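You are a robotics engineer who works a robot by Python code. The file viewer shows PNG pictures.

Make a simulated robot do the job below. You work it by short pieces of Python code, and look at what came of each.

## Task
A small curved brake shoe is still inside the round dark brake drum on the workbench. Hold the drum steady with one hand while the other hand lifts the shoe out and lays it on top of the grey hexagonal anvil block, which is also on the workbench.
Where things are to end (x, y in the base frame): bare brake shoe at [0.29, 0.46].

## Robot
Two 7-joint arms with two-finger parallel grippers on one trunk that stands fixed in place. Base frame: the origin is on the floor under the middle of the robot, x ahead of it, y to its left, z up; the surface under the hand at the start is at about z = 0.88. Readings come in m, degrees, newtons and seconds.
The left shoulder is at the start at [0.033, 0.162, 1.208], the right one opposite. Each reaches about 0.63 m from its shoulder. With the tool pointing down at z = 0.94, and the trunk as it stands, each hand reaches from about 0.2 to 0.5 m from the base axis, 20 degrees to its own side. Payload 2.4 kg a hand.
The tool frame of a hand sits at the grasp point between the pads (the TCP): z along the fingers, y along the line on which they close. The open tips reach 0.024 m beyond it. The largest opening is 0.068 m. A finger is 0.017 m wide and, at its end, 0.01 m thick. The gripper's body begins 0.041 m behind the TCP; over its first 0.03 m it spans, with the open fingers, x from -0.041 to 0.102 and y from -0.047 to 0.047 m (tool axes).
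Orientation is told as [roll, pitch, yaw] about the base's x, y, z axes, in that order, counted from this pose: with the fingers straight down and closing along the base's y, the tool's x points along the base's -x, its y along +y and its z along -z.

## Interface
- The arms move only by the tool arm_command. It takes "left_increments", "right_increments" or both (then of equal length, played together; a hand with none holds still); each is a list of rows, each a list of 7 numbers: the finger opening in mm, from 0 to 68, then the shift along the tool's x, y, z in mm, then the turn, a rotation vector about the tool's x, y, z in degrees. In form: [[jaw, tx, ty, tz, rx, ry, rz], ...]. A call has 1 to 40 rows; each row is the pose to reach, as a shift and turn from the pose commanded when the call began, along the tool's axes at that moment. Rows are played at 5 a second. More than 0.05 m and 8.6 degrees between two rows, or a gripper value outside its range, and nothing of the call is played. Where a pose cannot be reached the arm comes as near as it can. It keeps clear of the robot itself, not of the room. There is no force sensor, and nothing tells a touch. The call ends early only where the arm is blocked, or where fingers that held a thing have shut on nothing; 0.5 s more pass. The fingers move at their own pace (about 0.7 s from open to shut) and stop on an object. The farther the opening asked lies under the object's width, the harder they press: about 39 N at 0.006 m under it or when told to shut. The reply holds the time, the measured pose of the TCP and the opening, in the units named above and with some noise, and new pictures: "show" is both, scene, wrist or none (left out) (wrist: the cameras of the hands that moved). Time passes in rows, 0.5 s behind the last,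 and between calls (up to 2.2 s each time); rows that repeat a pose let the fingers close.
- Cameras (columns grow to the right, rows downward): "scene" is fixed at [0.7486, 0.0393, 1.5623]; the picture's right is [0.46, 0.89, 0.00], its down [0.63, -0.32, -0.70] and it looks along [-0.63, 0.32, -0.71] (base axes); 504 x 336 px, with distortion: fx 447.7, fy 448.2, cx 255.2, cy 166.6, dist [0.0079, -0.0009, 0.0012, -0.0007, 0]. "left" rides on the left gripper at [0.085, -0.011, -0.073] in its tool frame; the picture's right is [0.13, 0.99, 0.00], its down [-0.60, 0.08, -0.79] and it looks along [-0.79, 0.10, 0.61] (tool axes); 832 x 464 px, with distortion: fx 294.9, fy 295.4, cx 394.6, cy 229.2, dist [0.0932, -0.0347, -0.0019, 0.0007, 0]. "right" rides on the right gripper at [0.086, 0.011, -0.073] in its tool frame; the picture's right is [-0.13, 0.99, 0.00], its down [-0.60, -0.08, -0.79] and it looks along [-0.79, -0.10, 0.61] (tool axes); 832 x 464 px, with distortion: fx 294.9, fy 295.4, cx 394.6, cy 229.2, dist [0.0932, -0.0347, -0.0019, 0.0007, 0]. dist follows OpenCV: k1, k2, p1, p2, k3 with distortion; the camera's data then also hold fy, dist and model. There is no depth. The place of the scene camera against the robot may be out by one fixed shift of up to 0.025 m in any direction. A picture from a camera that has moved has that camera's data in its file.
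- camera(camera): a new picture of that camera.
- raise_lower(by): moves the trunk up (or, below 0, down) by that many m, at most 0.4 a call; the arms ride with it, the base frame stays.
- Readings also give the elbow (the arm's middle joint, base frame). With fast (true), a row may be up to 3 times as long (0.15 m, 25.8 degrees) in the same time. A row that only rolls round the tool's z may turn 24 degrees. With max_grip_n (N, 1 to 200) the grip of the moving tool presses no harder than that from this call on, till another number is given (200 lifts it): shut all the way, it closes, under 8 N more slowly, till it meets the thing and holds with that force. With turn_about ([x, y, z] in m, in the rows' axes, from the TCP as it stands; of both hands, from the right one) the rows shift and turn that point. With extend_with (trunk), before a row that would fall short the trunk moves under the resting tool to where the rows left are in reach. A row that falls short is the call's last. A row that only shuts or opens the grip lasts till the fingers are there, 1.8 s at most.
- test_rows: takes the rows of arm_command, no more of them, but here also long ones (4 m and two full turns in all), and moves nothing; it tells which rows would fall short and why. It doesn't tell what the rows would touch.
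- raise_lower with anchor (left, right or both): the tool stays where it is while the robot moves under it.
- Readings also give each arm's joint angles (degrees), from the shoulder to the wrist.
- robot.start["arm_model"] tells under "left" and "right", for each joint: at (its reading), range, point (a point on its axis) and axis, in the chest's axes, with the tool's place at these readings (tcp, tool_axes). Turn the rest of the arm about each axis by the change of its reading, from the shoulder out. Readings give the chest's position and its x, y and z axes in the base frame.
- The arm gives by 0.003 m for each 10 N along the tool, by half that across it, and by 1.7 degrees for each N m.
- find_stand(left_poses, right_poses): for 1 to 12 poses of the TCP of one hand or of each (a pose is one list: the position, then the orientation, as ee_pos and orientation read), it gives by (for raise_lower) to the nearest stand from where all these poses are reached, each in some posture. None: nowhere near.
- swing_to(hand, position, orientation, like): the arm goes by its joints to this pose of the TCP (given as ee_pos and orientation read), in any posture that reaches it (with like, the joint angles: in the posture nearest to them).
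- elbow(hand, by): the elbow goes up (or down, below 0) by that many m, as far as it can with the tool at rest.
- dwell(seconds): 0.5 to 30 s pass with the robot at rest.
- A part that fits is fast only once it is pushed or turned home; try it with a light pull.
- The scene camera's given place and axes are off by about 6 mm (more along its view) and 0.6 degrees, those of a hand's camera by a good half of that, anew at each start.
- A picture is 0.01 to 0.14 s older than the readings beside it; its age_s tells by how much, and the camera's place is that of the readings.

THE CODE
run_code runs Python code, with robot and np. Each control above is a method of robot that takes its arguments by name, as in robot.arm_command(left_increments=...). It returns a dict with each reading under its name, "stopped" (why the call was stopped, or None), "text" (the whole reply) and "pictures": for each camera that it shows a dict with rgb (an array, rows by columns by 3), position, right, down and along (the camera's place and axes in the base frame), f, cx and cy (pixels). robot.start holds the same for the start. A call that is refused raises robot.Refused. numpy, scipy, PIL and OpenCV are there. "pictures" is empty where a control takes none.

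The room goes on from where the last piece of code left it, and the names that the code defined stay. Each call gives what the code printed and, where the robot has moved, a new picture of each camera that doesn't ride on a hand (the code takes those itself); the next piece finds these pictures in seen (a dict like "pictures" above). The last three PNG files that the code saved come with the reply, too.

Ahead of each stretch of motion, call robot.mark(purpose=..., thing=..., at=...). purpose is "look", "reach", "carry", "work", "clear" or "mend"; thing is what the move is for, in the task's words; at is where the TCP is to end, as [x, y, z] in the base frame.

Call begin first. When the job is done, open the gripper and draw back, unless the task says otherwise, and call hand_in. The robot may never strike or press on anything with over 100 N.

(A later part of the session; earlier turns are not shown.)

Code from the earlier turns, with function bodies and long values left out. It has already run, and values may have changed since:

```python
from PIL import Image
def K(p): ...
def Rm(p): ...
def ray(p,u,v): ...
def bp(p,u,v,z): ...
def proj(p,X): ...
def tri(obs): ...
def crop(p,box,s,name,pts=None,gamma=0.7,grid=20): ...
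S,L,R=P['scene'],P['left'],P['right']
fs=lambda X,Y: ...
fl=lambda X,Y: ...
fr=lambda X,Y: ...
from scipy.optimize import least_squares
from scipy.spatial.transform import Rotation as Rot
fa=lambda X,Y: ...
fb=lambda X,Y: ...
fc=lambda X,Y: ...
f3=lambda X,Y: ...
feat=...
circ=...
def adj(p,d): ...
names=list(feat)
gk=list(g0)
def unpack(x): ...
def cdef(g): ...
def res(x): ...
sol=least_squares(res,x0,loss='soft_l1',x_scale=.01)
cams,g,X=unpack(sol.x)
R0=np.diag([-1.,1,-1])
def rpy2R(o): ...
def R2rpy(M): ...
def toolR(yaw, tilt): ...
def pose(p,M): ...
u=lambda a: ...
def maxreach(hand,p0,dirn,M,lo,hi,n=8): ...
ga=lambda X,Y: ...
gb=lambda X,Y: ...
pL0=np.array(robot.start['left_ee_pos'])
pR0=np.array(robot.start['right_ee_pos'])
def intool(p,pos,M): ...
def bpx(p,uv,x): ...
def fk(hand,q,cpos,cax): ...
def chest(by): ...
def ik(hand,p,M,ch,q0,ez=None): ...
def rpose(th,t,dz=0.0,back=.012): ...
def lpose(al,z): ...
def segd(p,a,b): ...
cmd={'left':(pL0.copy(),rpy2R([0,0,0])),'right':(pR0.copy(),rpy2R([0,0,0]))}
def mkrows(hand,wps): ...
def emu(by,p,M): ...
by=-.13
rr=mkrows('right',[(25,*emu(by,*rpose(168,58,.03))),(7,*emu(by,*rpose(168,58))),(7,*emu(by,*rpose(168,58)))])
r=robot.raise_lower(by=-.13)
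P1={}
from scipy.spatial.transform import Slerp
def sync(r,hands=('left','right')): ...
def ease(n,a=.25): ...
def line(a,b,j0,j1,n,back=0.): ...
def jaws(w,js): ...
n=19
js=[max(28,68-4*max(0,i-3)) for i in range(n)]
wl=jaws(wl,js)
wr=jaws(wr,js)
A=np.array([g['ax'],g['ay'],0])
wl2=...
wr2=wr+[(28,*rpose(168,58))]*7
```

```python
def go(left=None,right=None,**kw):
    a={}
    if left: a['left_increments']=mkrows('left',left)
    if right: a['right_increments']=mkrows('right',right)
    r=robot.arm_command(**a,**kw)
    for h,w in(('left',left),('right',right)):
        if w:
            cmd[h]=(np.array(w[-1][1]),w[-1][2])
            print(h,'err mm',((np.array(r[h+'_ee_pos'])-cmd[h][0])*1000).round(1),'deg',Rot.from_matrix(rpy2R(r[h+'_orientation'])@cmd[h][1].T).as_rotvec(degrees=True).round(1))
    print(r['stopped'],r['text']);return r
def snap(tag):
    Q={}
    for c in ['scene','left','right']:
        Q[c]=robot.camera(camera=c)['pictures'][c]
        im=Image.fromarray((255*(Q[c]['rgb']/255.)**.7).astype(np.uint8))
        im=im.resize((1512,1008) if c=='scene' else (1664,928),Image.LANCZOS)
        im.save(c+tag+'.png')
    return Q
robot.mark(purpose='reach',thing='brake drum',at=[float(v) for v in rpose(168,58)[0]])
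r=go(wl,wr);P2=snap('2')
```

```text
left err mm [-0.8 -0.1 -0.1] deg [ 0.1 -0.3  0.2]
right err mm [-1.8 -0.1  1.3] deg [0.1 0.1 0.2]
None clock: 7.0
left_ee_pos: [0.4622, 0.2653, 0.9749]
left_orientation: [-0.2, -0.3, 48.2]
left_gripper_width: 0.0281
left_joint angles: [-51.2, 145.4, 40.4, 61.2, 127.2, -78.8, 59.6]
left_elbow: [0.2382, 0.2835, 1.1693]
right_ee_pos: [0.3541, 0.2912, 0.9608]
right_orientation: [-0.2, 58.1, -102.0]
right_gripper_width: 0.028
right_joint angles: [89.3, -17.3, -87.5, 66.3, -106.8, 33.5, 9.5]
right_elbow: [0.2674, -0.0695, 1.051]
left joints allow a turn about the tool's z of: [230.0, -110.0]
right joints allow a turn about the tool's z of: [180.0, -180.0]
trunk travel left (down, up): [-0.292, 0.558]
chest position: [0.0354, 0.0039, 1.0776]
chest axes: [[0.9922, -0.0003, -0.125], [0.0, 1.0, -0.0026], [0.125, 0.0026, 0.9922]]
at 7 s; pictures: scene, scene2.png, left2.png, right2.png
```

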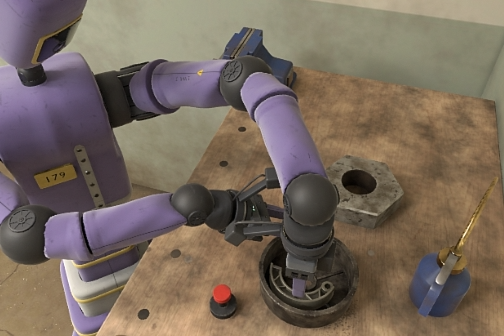

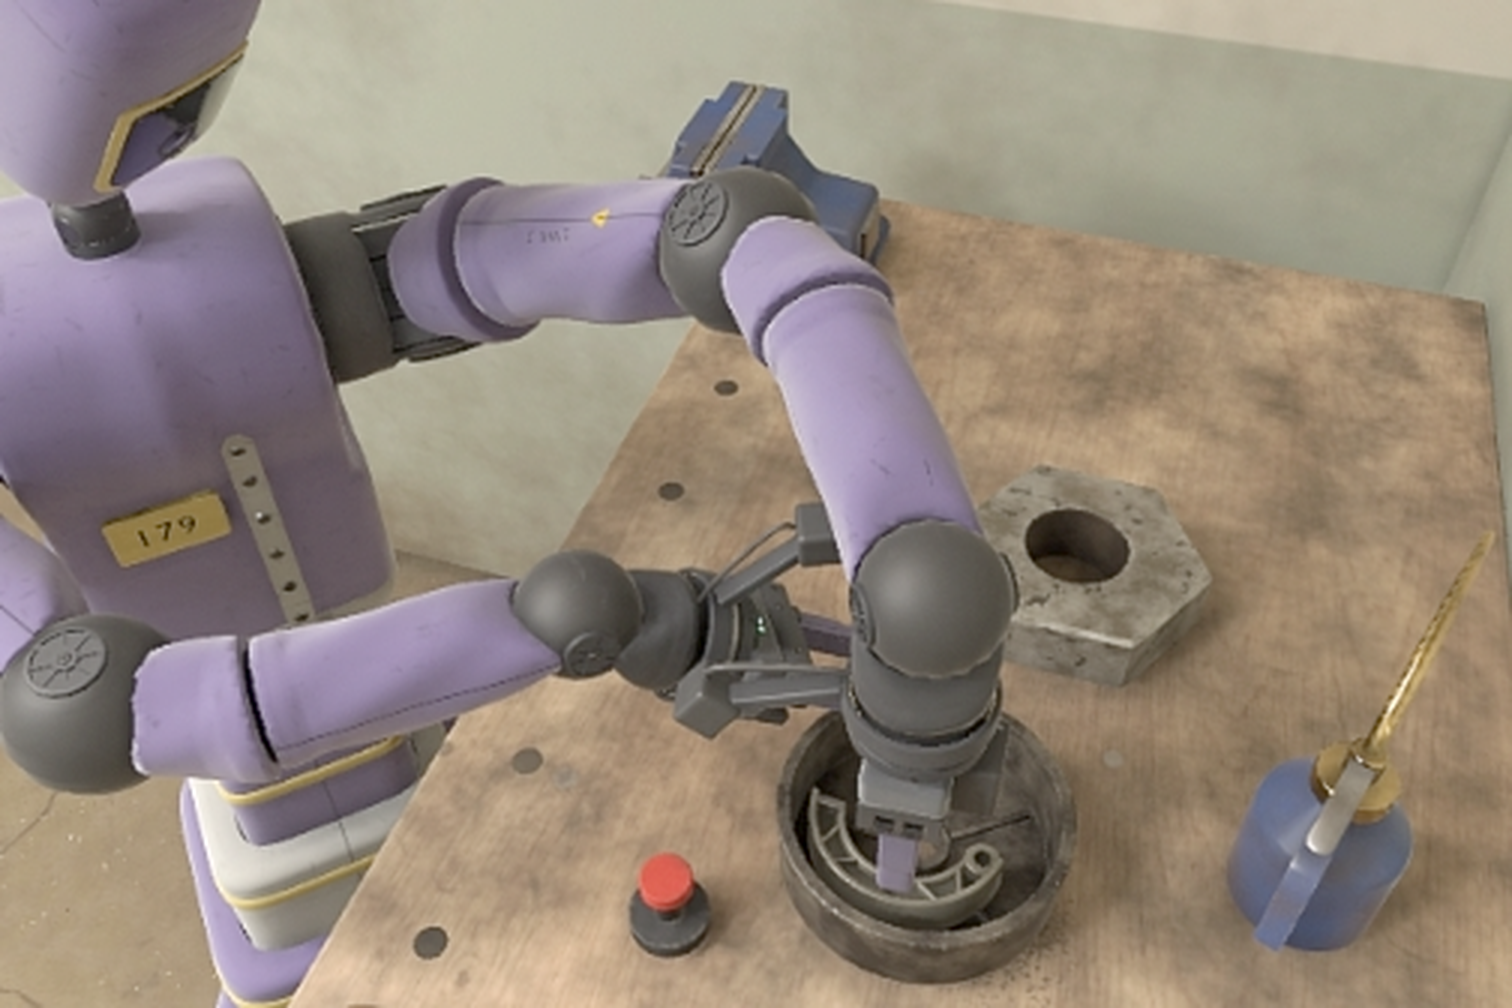

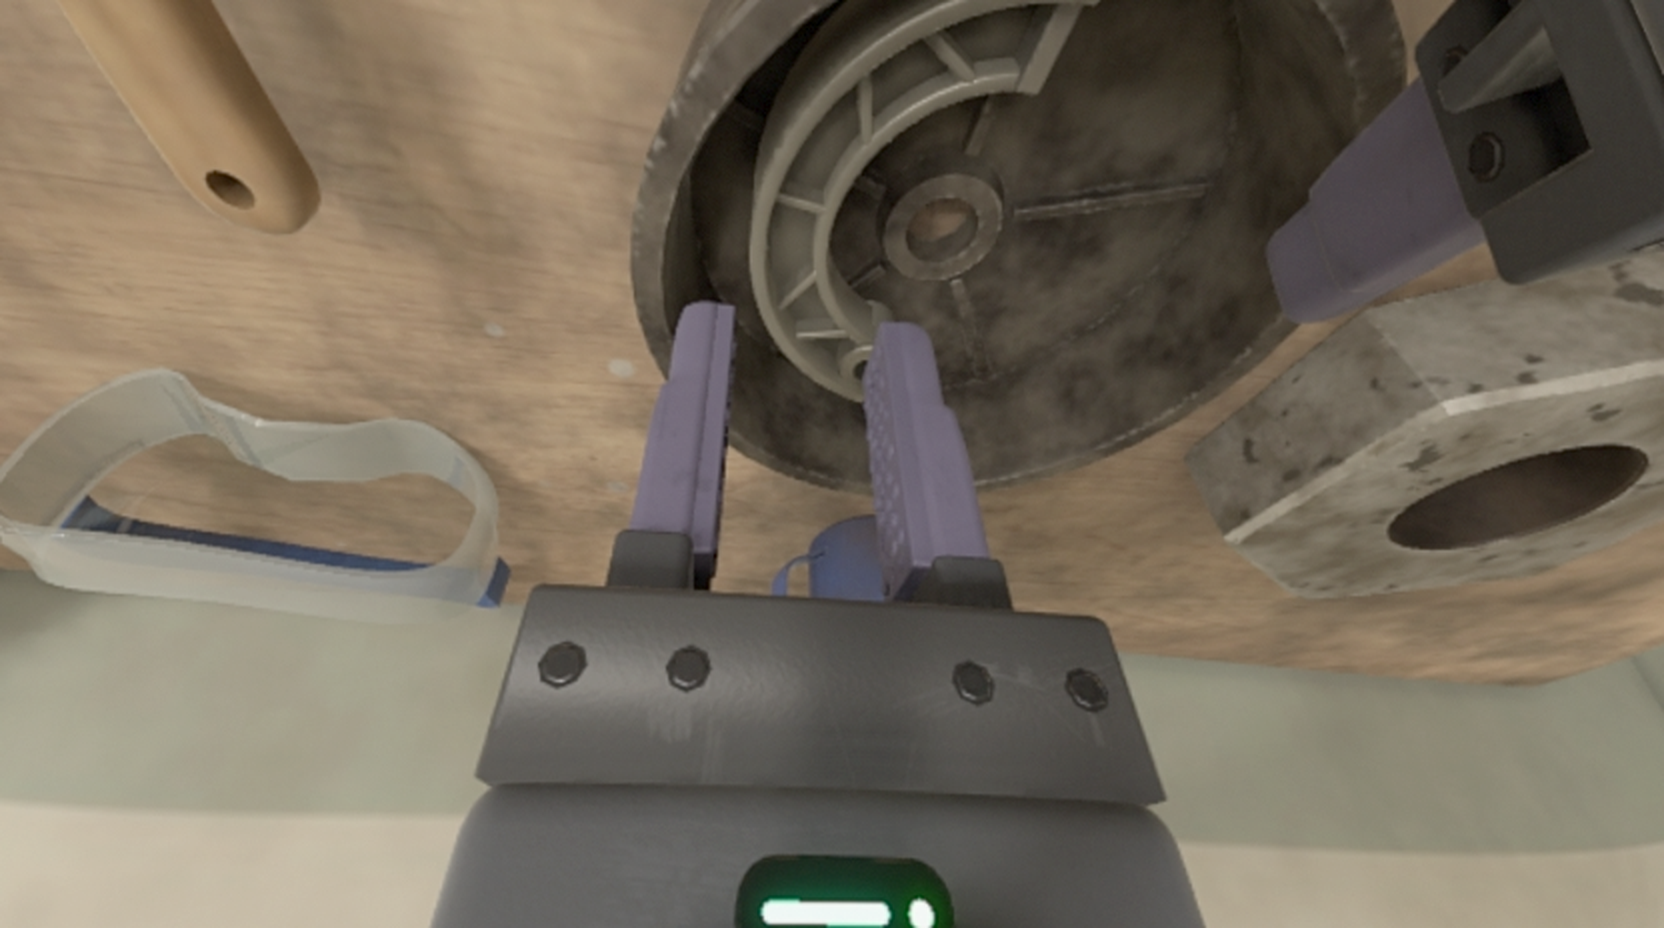

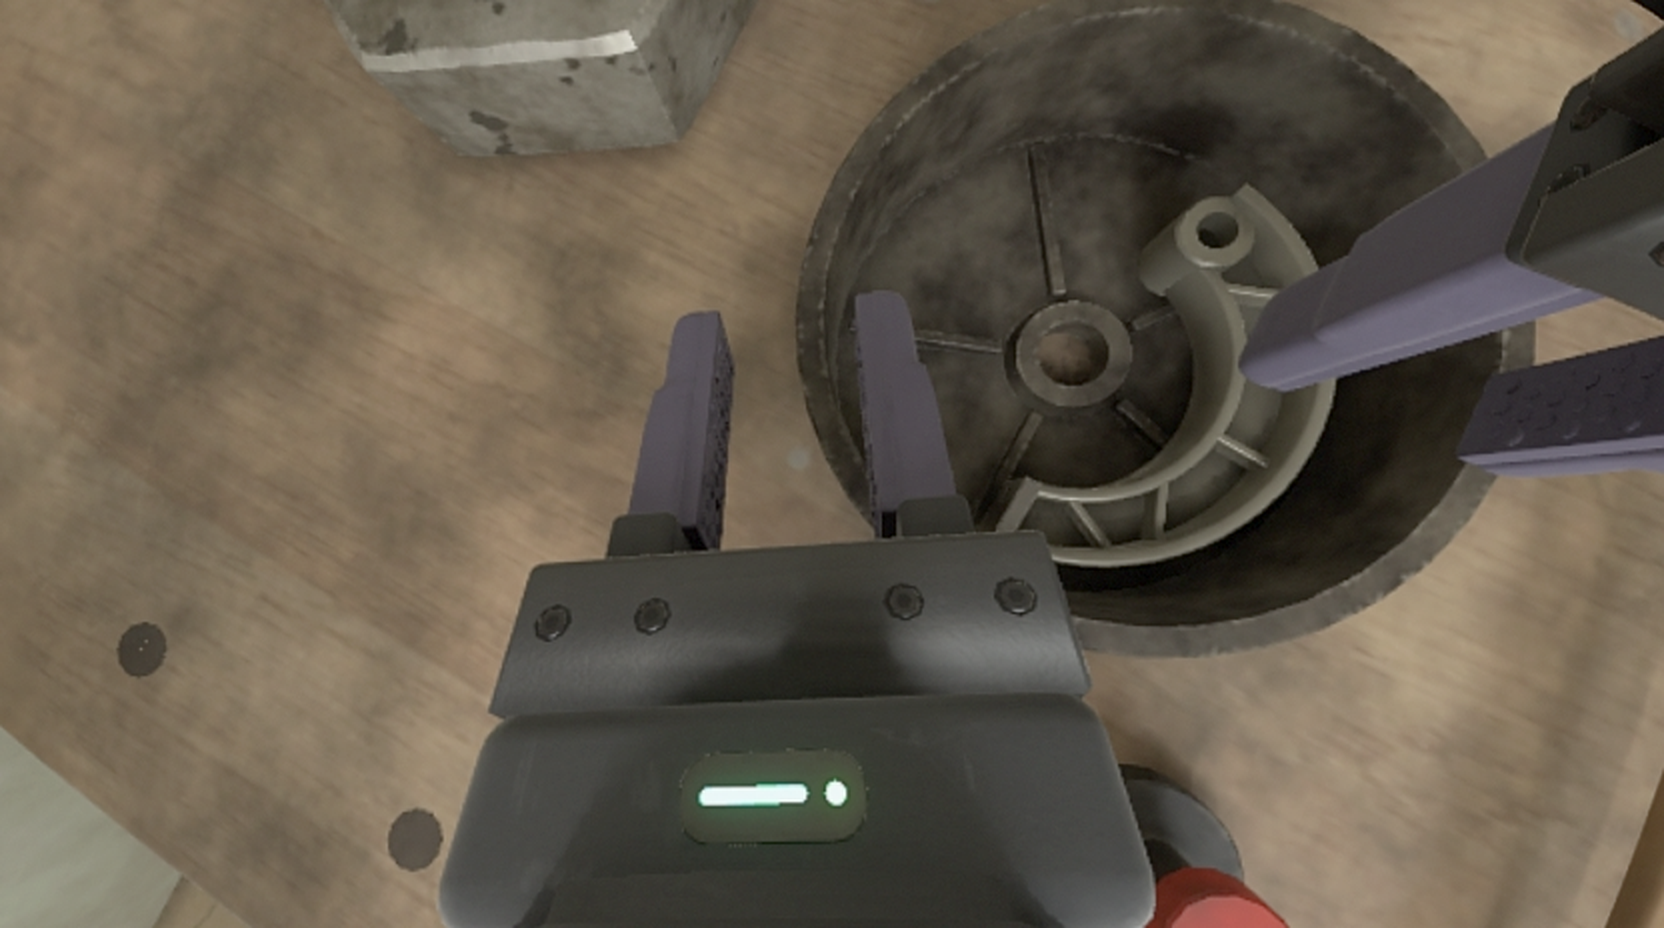

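```python
f2=lambda X,Y:(X/2-.5,Y/2-.5)
TL=(np.array(r['left_ee_pos']),rpy2R(r['left_orientation']));TR=(np.array(r['right_ee_pos']),rpy2R(r['right_orientation']))
views={'S':(S,0,np.eye(3)),'L':(L,1,R0),'R':(R,2,R0),'L2':(P2['left'],1,TL[1]),'R2':(P2['right'],2,TR[1]),'R1':(P1['right'],2,R0),'L1':(P1['left'],1,R0)}
feat['hub'].update(L2=f2(942,226),R2=f2(1073,353));feat['eye'].update(R2=f2(1216,231));feat['inc'].update(L2=f2(1036,94),R2=f2(1028,478))
feat['T_holeA'].update(R1=(372.5,84));feat['button'].update(L1=(126,202))
F=lambda l:[f2(*q) for q in l]
circ['rim_o'].update(L2=F([(631,250),(645,340),(770,472),(850,493),(1000,486),(1130,447),(1250,365),(1405,60)]),R2=F([(797,320),(820,205),(900,90),(980,32),(1340,32),(1440,108),(1535,345),(1470,540),(1350,625),(1200,656),(1100,650),(815,440),(850,505)]))
circ['rim_i'].update(L2=F([(663,260),(690,165),(740,85),(800,27),(672,335)]),R2=F([(1500,345),(1440,520),(1330,595),(1200,625),(1100,620)]))
circ['shoe_o'].update(L2=F([(751,270),(775,335),(830,387)]),R2=F([(1290,228),(1334,400),(1290,485),(1200,550),(1100,567)]))
circ['shoe_i'].update(L2=F([(829,250),(845,195),(885,145),(945,106),(1000,93)]),R2=F([(1230,330),(1222,405),(1180,458),(1110,486)]))
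circ['hole'].update(L2=F([(1388,535),(1430,548),(1520,538),(1610,502),(1647,462),(1600,446),(1510,463),(1430,497)]))
T=lambda t,x:t[0]+t[1]@np.array(x)
known=[('L',T((pL0,R0),[.0085,-.034,.024]),(315.2,146.2),2),('L',T((pL0,R0),[.0085,.034,.024]),(489.2,165.5),2),
('R',T((pR0,R0),[.0085,-.034,.024]),(314.2,159.5),2),('R',T((pR0,R0),[.0085,.034,.024]),(476.8,141.2),2),
('L2',T(TL,[.0085,-.014,.024]),f2(735,307),2),('L2',T(TL,[.0085,.014,.024]),f2(880,323),2),
('R2',T(TR,[.0085,-.014,.024]),f2(719,312),2),('R2',T(TR,[.0085,.014,.024]),f2(857,295),2),
('R2',T(TL,[.0085,-.014,.024]),f2(1460,458),3),('R2',T(TL,[-.0085,-.014,.024]),f2(1492,378),3),
('S',T((pR0,R0),[-.0085,-.039,.024]),ga(362,1080),1.5),('S',T((pR0,R0),[-.0085,.039,.024]),ga(752,955),1.5),
('S',T((pL0,R0),[-.0085,-.039,.024]),gb(335,935),1.5),('S',T((pL0,R0),[-.0085,.039,.024]),gb(755,803),1.5)]
def camadj(x,p,i,M): return adj(p,np.r_[M@x[6*i:6*i+3],M@x[6*i+3:6*i+6]])
def unpack(x):
    cams={c:camadj(x,*v) for c,v in views.items()}
    return cams,dict(zip(gk,x[18:18+len(gk)])),x[18+len(gk):].reshape(-1,3)
def res2(x):
    c=unpack(x)[0]
    return np.r_[res(x),np.ravel([(proj(c[v],X)[0]-uv)/s for v,X,uv,s in known])]
sol2=least_squares(res2,sol.x,loss='soft_l1',x_scale=.01)
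cams,g,X=unpack(sol2.x)
print(sol2.cost,len(sol2.fun));print({k:round(float(v),4) for k,v in g.items()})
for i in range(3): print(sol2.x[6*i:6*i+3].round(4),np.degrees(sol2.x[6*i+3:6*i+6]).round(2))
for n_,q in zip(names,X): print(n_,q.round(4))
print(sol2.fun[-28:].round(1))
cov=np.linalg.inv(sol2.jac.T@sol2.jac);print(np.sqrt(np.diag(cov))[18:18+len(gk)].round(4))
def cpts(c): return np.array([[c[0],c[1],c[2]]+c[3]*u(a) for a in range(0,360,4)])
cd=cdef(g)
for v,box,nm in(('L2',(290,0,720,260),'a.png'),('R2',(380,0,790,340),'b.png')):
    ov=[('red',proj(cams[v],cpts(cd[k]))) for k in('rim_o','rim_i','shoe_o','shoe_i')]
    ov+=[('cyan',proj(cams[v],cpts((g['sx'],g['sy'],g['sz']-.025,g['si']))))]
    crop(cams[v],box,4,nm,ov,gamma=.6)
```

```text
70.17502680649126 293
{'zt': 0.8803, 'dx': 0.4357, 'dy': 0.2971, 'ro': 0.0788, 'ri': 0.0717, 'zr': 0.9294, 'rb': 0.0751, 'ax': 0.3138, 'ay': 0.4862, 'ar': 0.0328, 'az': 0.9253, 'sx': 0.4291, 'sy': 0.2948, 'so': 0.0565, 'si': 0.0368, 'sz': 0.9141}
[-0.0013  0.006  -0.0114] [0.12 0.13 0.31]
[-0.0016 -0.0023  0.0045] [ 0.19 -0.66  0.11]
[ 0.0003 -0.0003 -0.0058] [-0.43 -0.07 -0.18]
hub [0.4357 0.2976 0.8915]
eye [0.4684 0.3136 0.9138]
inc [0.4066 0.2662 0.9135]
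button [0.4089 0.158  0.9222]
T_holeA [0.3636 0.0396 0.88  ]
T_holeC [ 0.5319 -0.1273  0.8803]
T_stain [0.39   0.0489 0.8804]
T_spot [0.4342 0.4335 0.8803]
A_m1 [0.3407 0.4363 0.9252]
A_m2 [0.3004 0.4385 0.9252]
A_m3 [0.3036 0.4324 0.9253]
[ 0.8 -0.3 -0.4 -0.8 -0.2 -1.  -0.7 -0.7 -0.5 -0.4 -1.6 -0.7  0.3 -0.4
 -1.   0.2  0.3  0.   1.4 -0.8  0.2 -0.1 -0.2 -0.1  0.3 -0.3  0.6 -0.1]
[0.0009 0.0004 0.0004 0.0003 0.0003 0.0007 0.0005 0.0006 0.0005 0.0002
 0.0007 0.0007 0.0009 0.0007 0.0008 0.0009]
at 7 s; pictures: a.png, b.png
```

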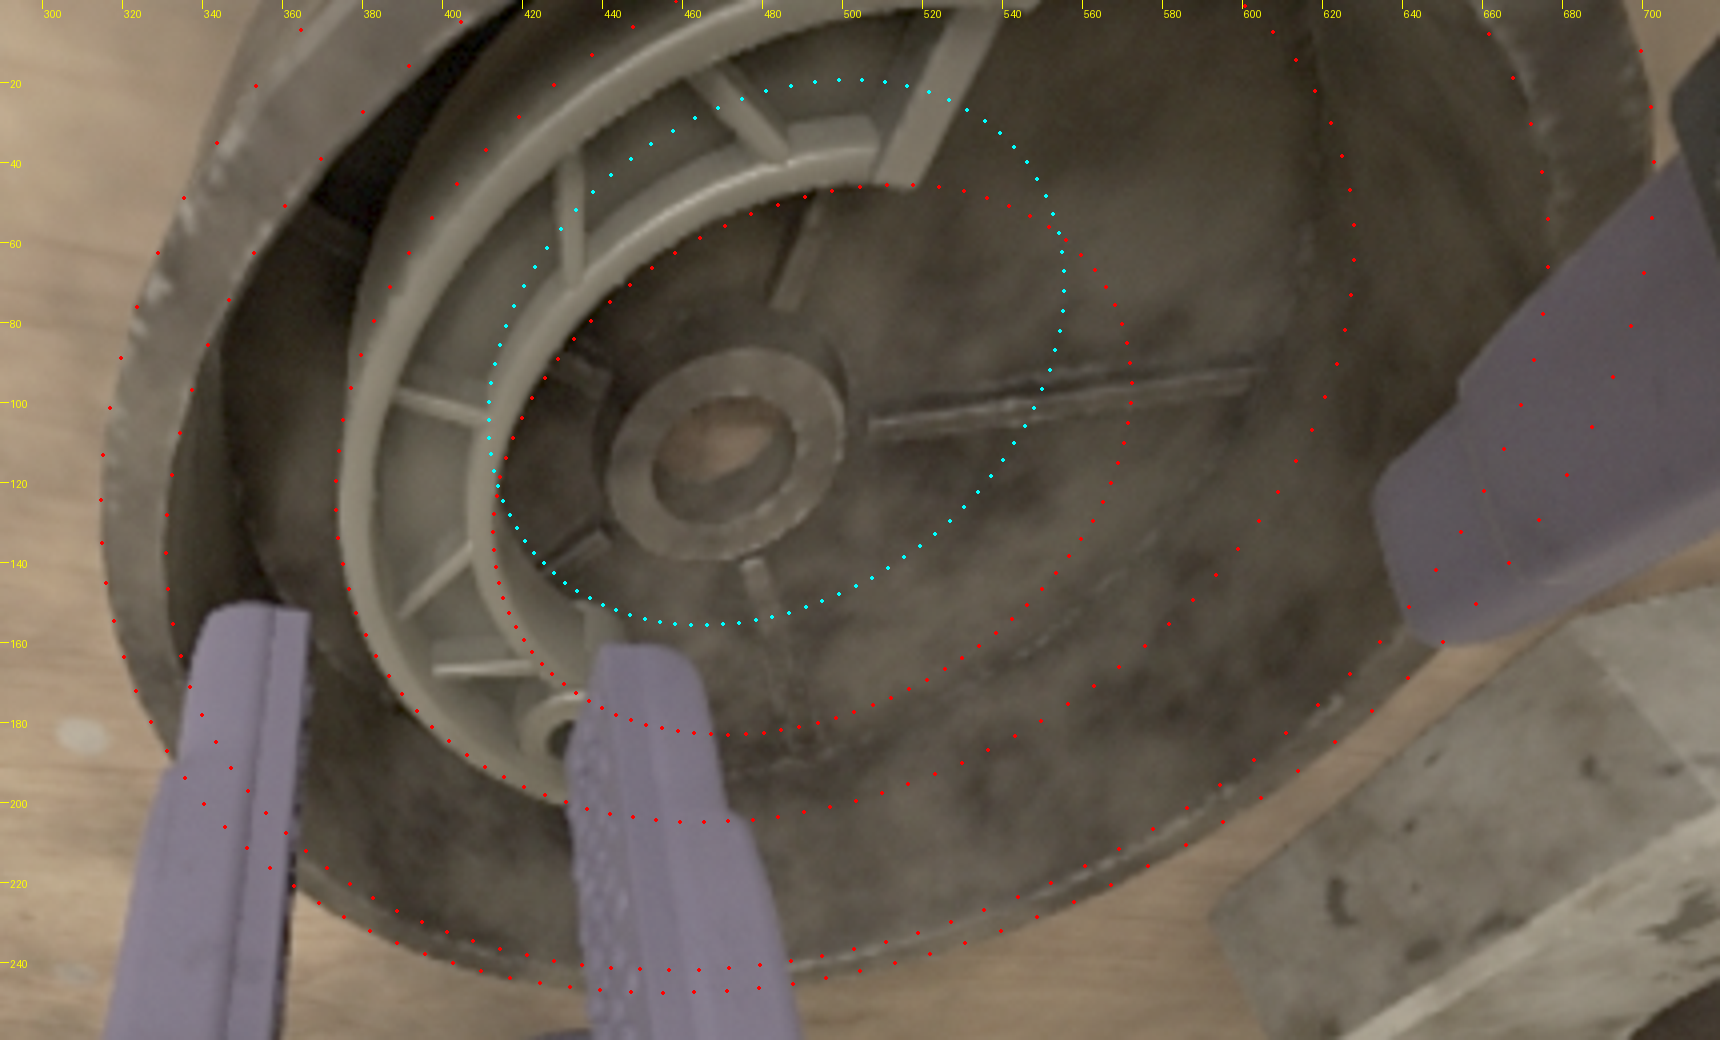

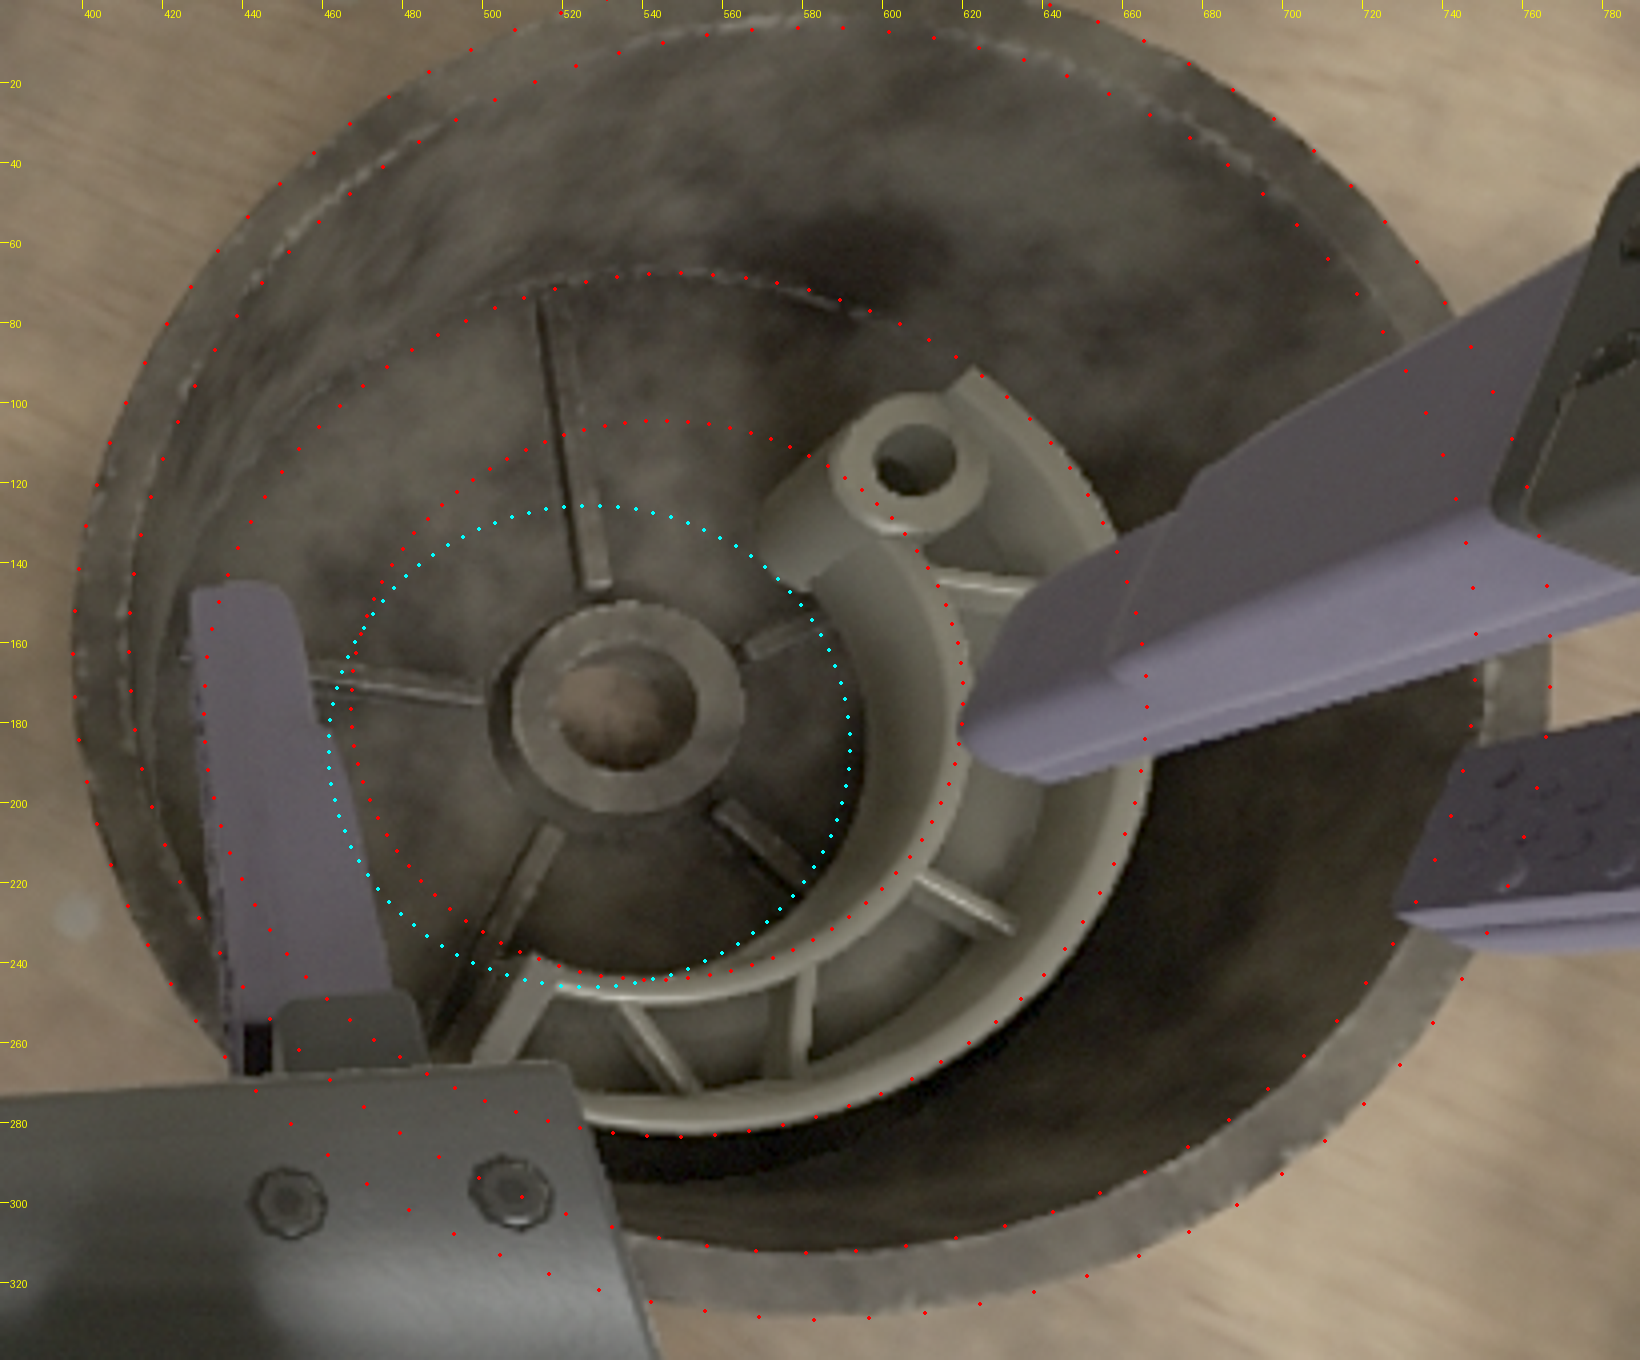

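```python
D=np.array([g['dx'],g['dy'],0]);SC=np.array([g['sx'],g['sy'],0]);A=np.array([g['ax'],g['ay'],0])
sync(r)
RG=(D+.0743*u(168)+.0075*u(258)+[0,0,g['zr']+.0025],toolR(258,-58))
def lpose(al,z): return SC+.0459*u(al)+[0,0,z],toolR(al+90,0)
wr=line(cmd['right'],RG,28,28,5)
wr=wr+[(0,*RG)]
t1=robot.test_rows(right_increments=mkrows('right',wr))['text']
t2=robot.test_rows(right_increments=mkrows('right',wr+[wr[-1]]),left_increments=mkrows('left',[(28,*cmd['left'])]*6+[(28,*lpose(-42,.919))]))['text']
print(t1,t2)
if t1==t2=='every row is in reach':
    robot.mark(purpose='reach',thing='brake drum',at=[float(v) for v in RG[0]])
    r=go(right=wr);P3=snap('3')
```

```text
every row is in reach every row is in reach
right err mm [ 0.1  0.9 -1.8] deg [-0.2 -0.1 -0.5]
None clock: 8.8
left_ee_pos: [0.4624, 0.2648, 0.9749]
left_orientation: [-0.1, -0.3, 48.2]
left_gripper_width: 0.0281
left_joint angles: [-51.2, 145.4, 40.4, 61.2, 127.2, -78.8, 59.5]
left_elbow: [0.2382, 0.2835, 1.1693]
right_ee_pos: [0.3616, 0.3061, 0.9301]
right_orientation: [0.3, 57.8, -102.2]
right_gripper_width: 0.0112
right_joint angles: [84.7, -23.1, -88.8, 54.6, -103.3, 30.4, 0.4]
right_elbow: [0.2559, -0.0408, 1.0319]
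right joints allow a turn about the tool's z of: [170.0, -170.0]
trunk travel left (down, up): [-0.292, 0.558]
chest position: [0.0356, 0.0036, 1.0776]
chest axes: [[0.9921, -0.0004, -0.1252], [0.0001, 1.0, -0.0023], [0.1252, 0.0023, 0.9921]]
at 9 s; pictures: scene, scene3.png, left3.png, right3.png
```

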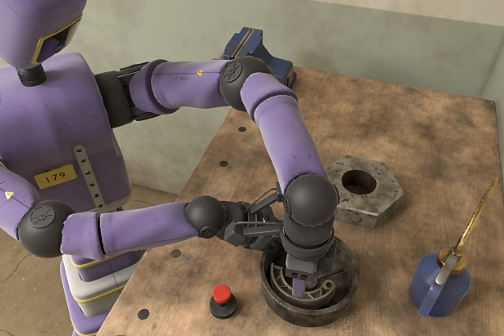

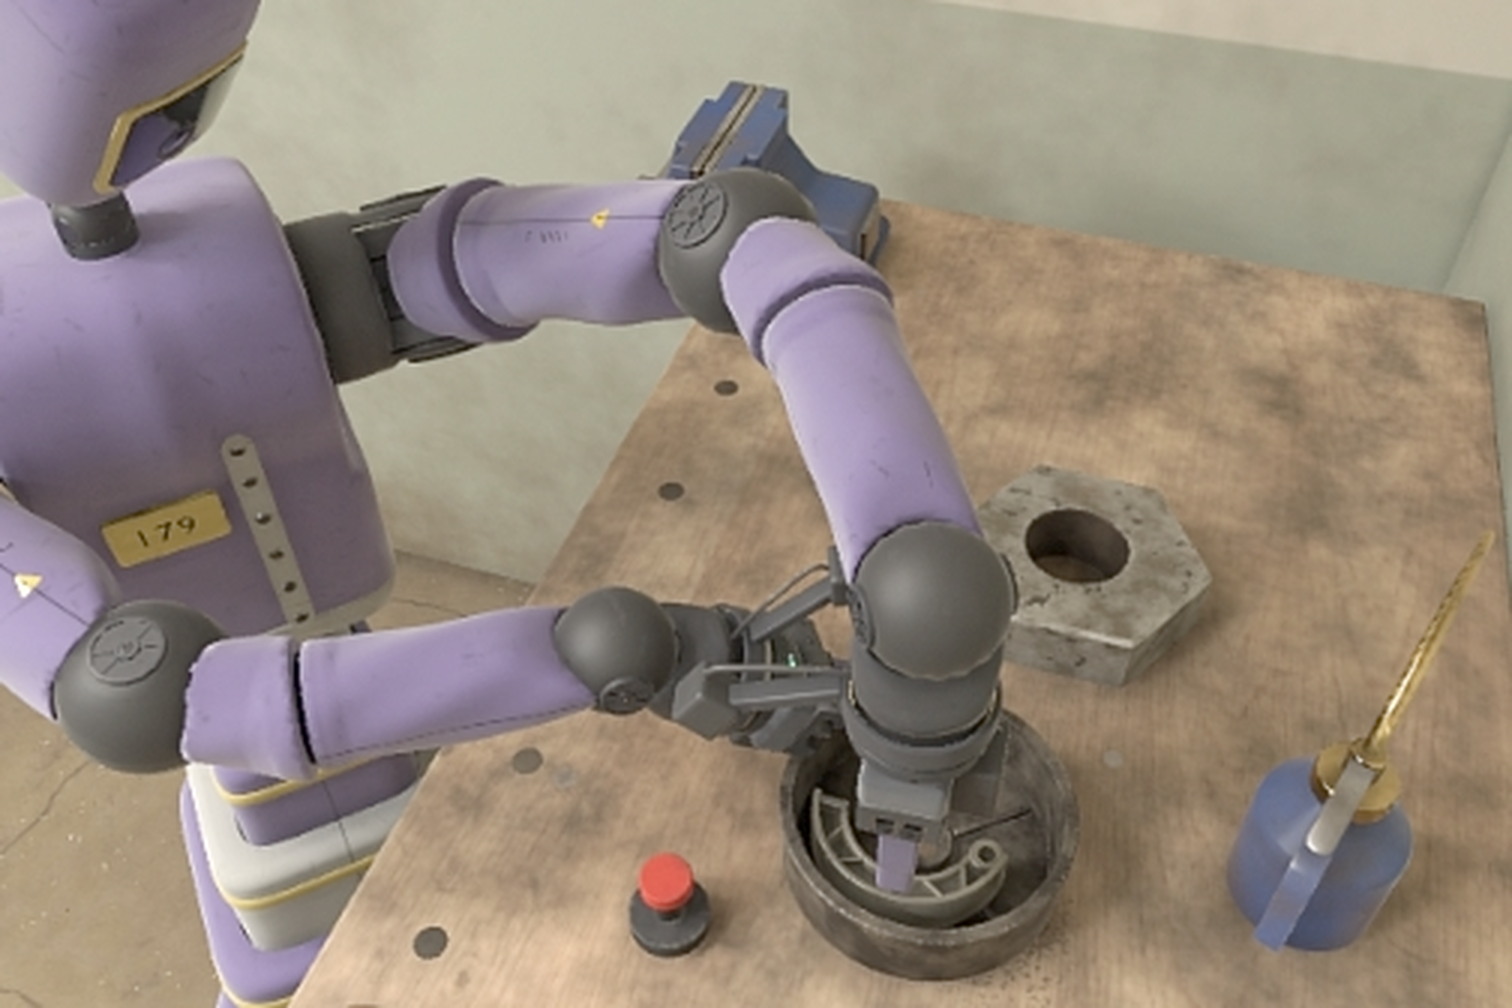

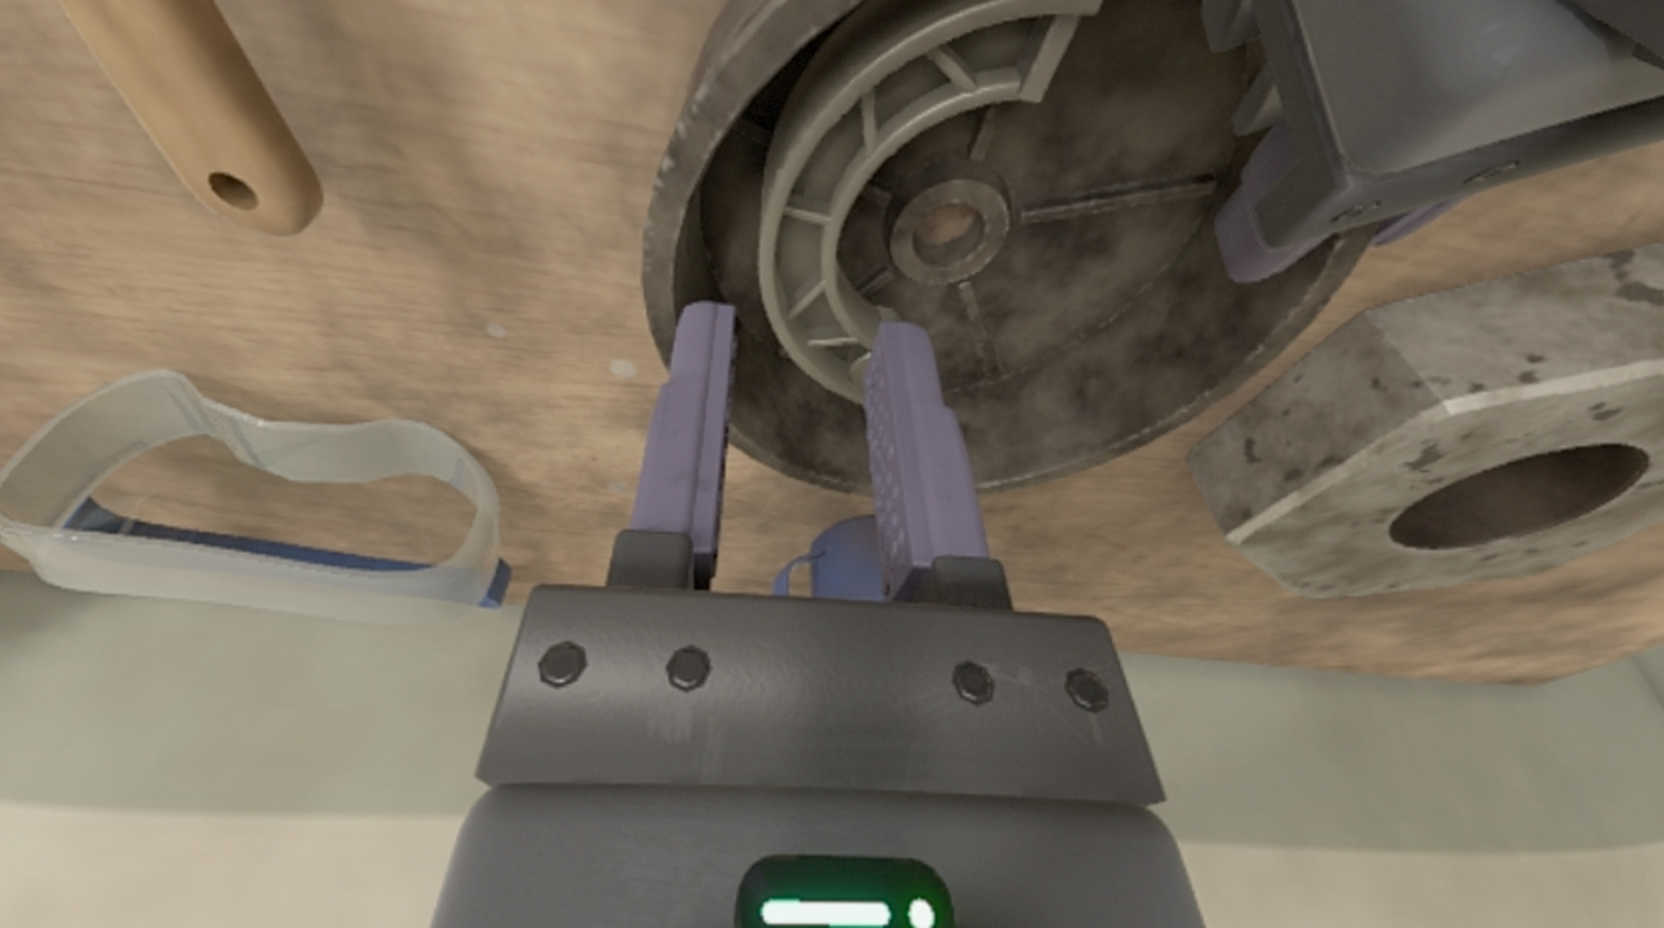

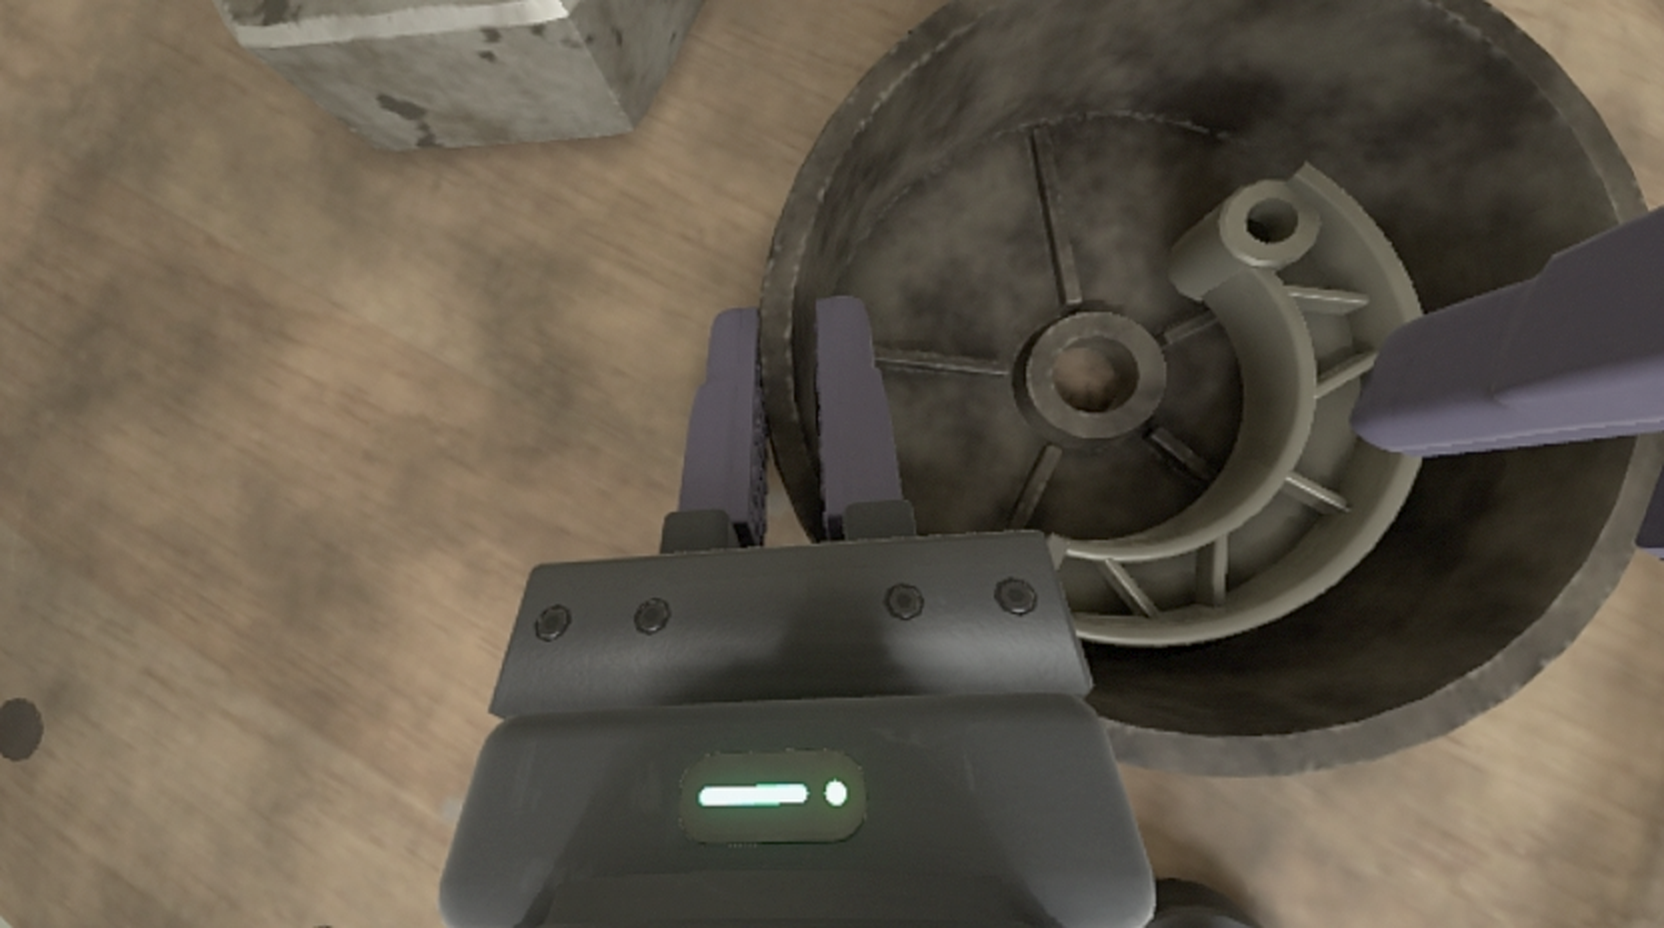

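```python
TL=(np.array(r['left_ee_pos']),rpy2R(r['left_orientation']));TR=(np.array(r['right_ee_pos']),rpy2R(r['right_orientation']))
cL3=camadj(sol2.x,P3['left'],1,TL[1]);cR3=camadj(sol2.x,P3['right'],2,TR[1])
print('hub',tri([(cL3,*f2(950,231)),(cR3,*f2(1096,374))]))
print('eye',bp(cR3,*f2(1271,222),.9138),'inc',bp(cL3,*f2(1041,102),.9135),'outer corner',bp(cL3,*f2(1100,5),.9135))
so=[bp(cL3,*q,g['sz']) for q in F([(759,270),(780,335),(830,385)])]+[bp(cR3,*q,g['sz']) for q in F([(1360,210),(1420,305),(1400,510),(1300,607),(1160,646)])]
si=[bp(cL3,*q,g['sz']) for q in F([(836,255),(850,205),(890,153),(950,113),(1000,102)])]+[bp(cR3,*q,g['sz']) for q in F([(1298,360),(1283,450),(1230,510),(1130,541)])]
s=least_squares(lambda c:[np.hypot(*(q[:2]-c))-g['so'] for q in so]+[np.hypot(*(q[:2]-c))-g['si'] for q in si],SC[:2]);print(s.x,s.fun.round(4))
ct=intool(cL3,*TL)
for q in [(668,382),(672,372),(632,525),(948,408),(940,395),(988,555),(735,307),(880,323)]: print(q,bpx(ct,f2(*q),.006))
print('rail corner',T(TR,[-.02,.0335,-.041]),T(TR,[.02,.0335,-.041]),T(TR,[-.02,.0335,-.076]),T(TR,[.02,.0335,-.076]),T(TR,[0,.037,-.095]))
```

```text
hub (array([0.43499696, 0.29954461, 0.8920484 ]), [array([-1. ,  1.8]), array([-1.8,  1.6])])
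eye [0.46759443 0.31710896 0.9138    ] inc [0.40628904 0.26811299 0.9135    ] outer corner [0.39365583 0.25827719 0.9135    ]
[0.42824311 0.29691858] [-0.0003 -0.0006 -0.0006  0.0008  0.0016  0.0013  0.0004 -0.0008  0.0001
  0.0011  0.0015  0.0015  0.0004 -0.0016 -0.0014 -0.0014 -0.0021]
(668, 382) [ 0.006  -0.0239  0.0045]
(672, 372) [ 0.006  -0.0236  0.007 ]
(632, 525) [ 0.006  -0.0254 -0.0248]
(948, 408) [0.006  0.0271 0.0043]
(940, 395) [0.006  0.0261 0.0074]
(988, 555) [ 0.006   0.0286 -0.0258]
(735, 307) [ 0.006  -0.0135  0.0266]
(880, 323) [0.006  0.0162 0.0263]
rail corner [0.38451801 0.25459425 0.93511723] [0.38902241 0.27542792 0.96896496] [0.37808022 0.22568548 0.95376765] [0.38258462 0.24651915 0.98761537] [0.38025525 0.2196542  0.98082579]
at 9 s; pictures: none, as the robot has not moved
```

```python
SC=np.r_[s.x,0]
sync(r,('left',))
LG=lpose(-42,.920)
top=(LG[0]+[0,0,.03],LG[1])
wl=[]
p0,M0=cmd['left']
for s_ in ease(6,.35):
    k=min(1,s_/.45);p=p0+(LG[0]-p0)*np.array([k,k,s_]);wl.append((28,p,LG[1]))
t1=robot.test_rows(left_increments=mkrows('left',wl))['text'];print(t1)
if t1=='every row is in reach':
    robot.mark(purpose='reach',thing='brake shoe',at=[float(v) for v in LG[0]])
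    r=go(left=wl+[(0,*LG)]);P4=snap('4')
```

```text
every row is in reach
left err mm [-1.7 -0.8 -0.5] deg [0.2 0.2 0.2]
None clock: 10.8
left_ee_pos: [0.4607, 0.2654, 0.9195]
left_orientation: [0.3, 0.0, 48.2]
left_gripper_width: 0.0209
left_joint angles: [-57.8, 144.6, 39.5, 63.0, 125.7, -71.2, 60.3]
left_elbow: [0.2422, 0.2857, 1.145]
right_ee_pos: [0.3615, 0.3063, 0.9301]
right_orientation: [0.3, 57.8, -102.3]
right_gripper_width: 0.0112
right_joint angles: [84.8, -23.2, -88.9, 54.6, -103.5, 30.4, 0.8]
right_elbow: [0.2559, -0.0408, 1.0319]
left joints allow a turn about the tool's z of: [10.0, -110.0]
trunk travel left (down, up): [-0.292, 0.558]
chest position: [0.0356, 0.0035, 1.0776]
chest axes: [[0.9921, -0.0003, -0.1252], [0.0001, 1.0, -0.0022], [0.1252, 0.0022, 0.9921]]
at 11 s; pictures: scene, scene4.png, left4.png, right4.png
```

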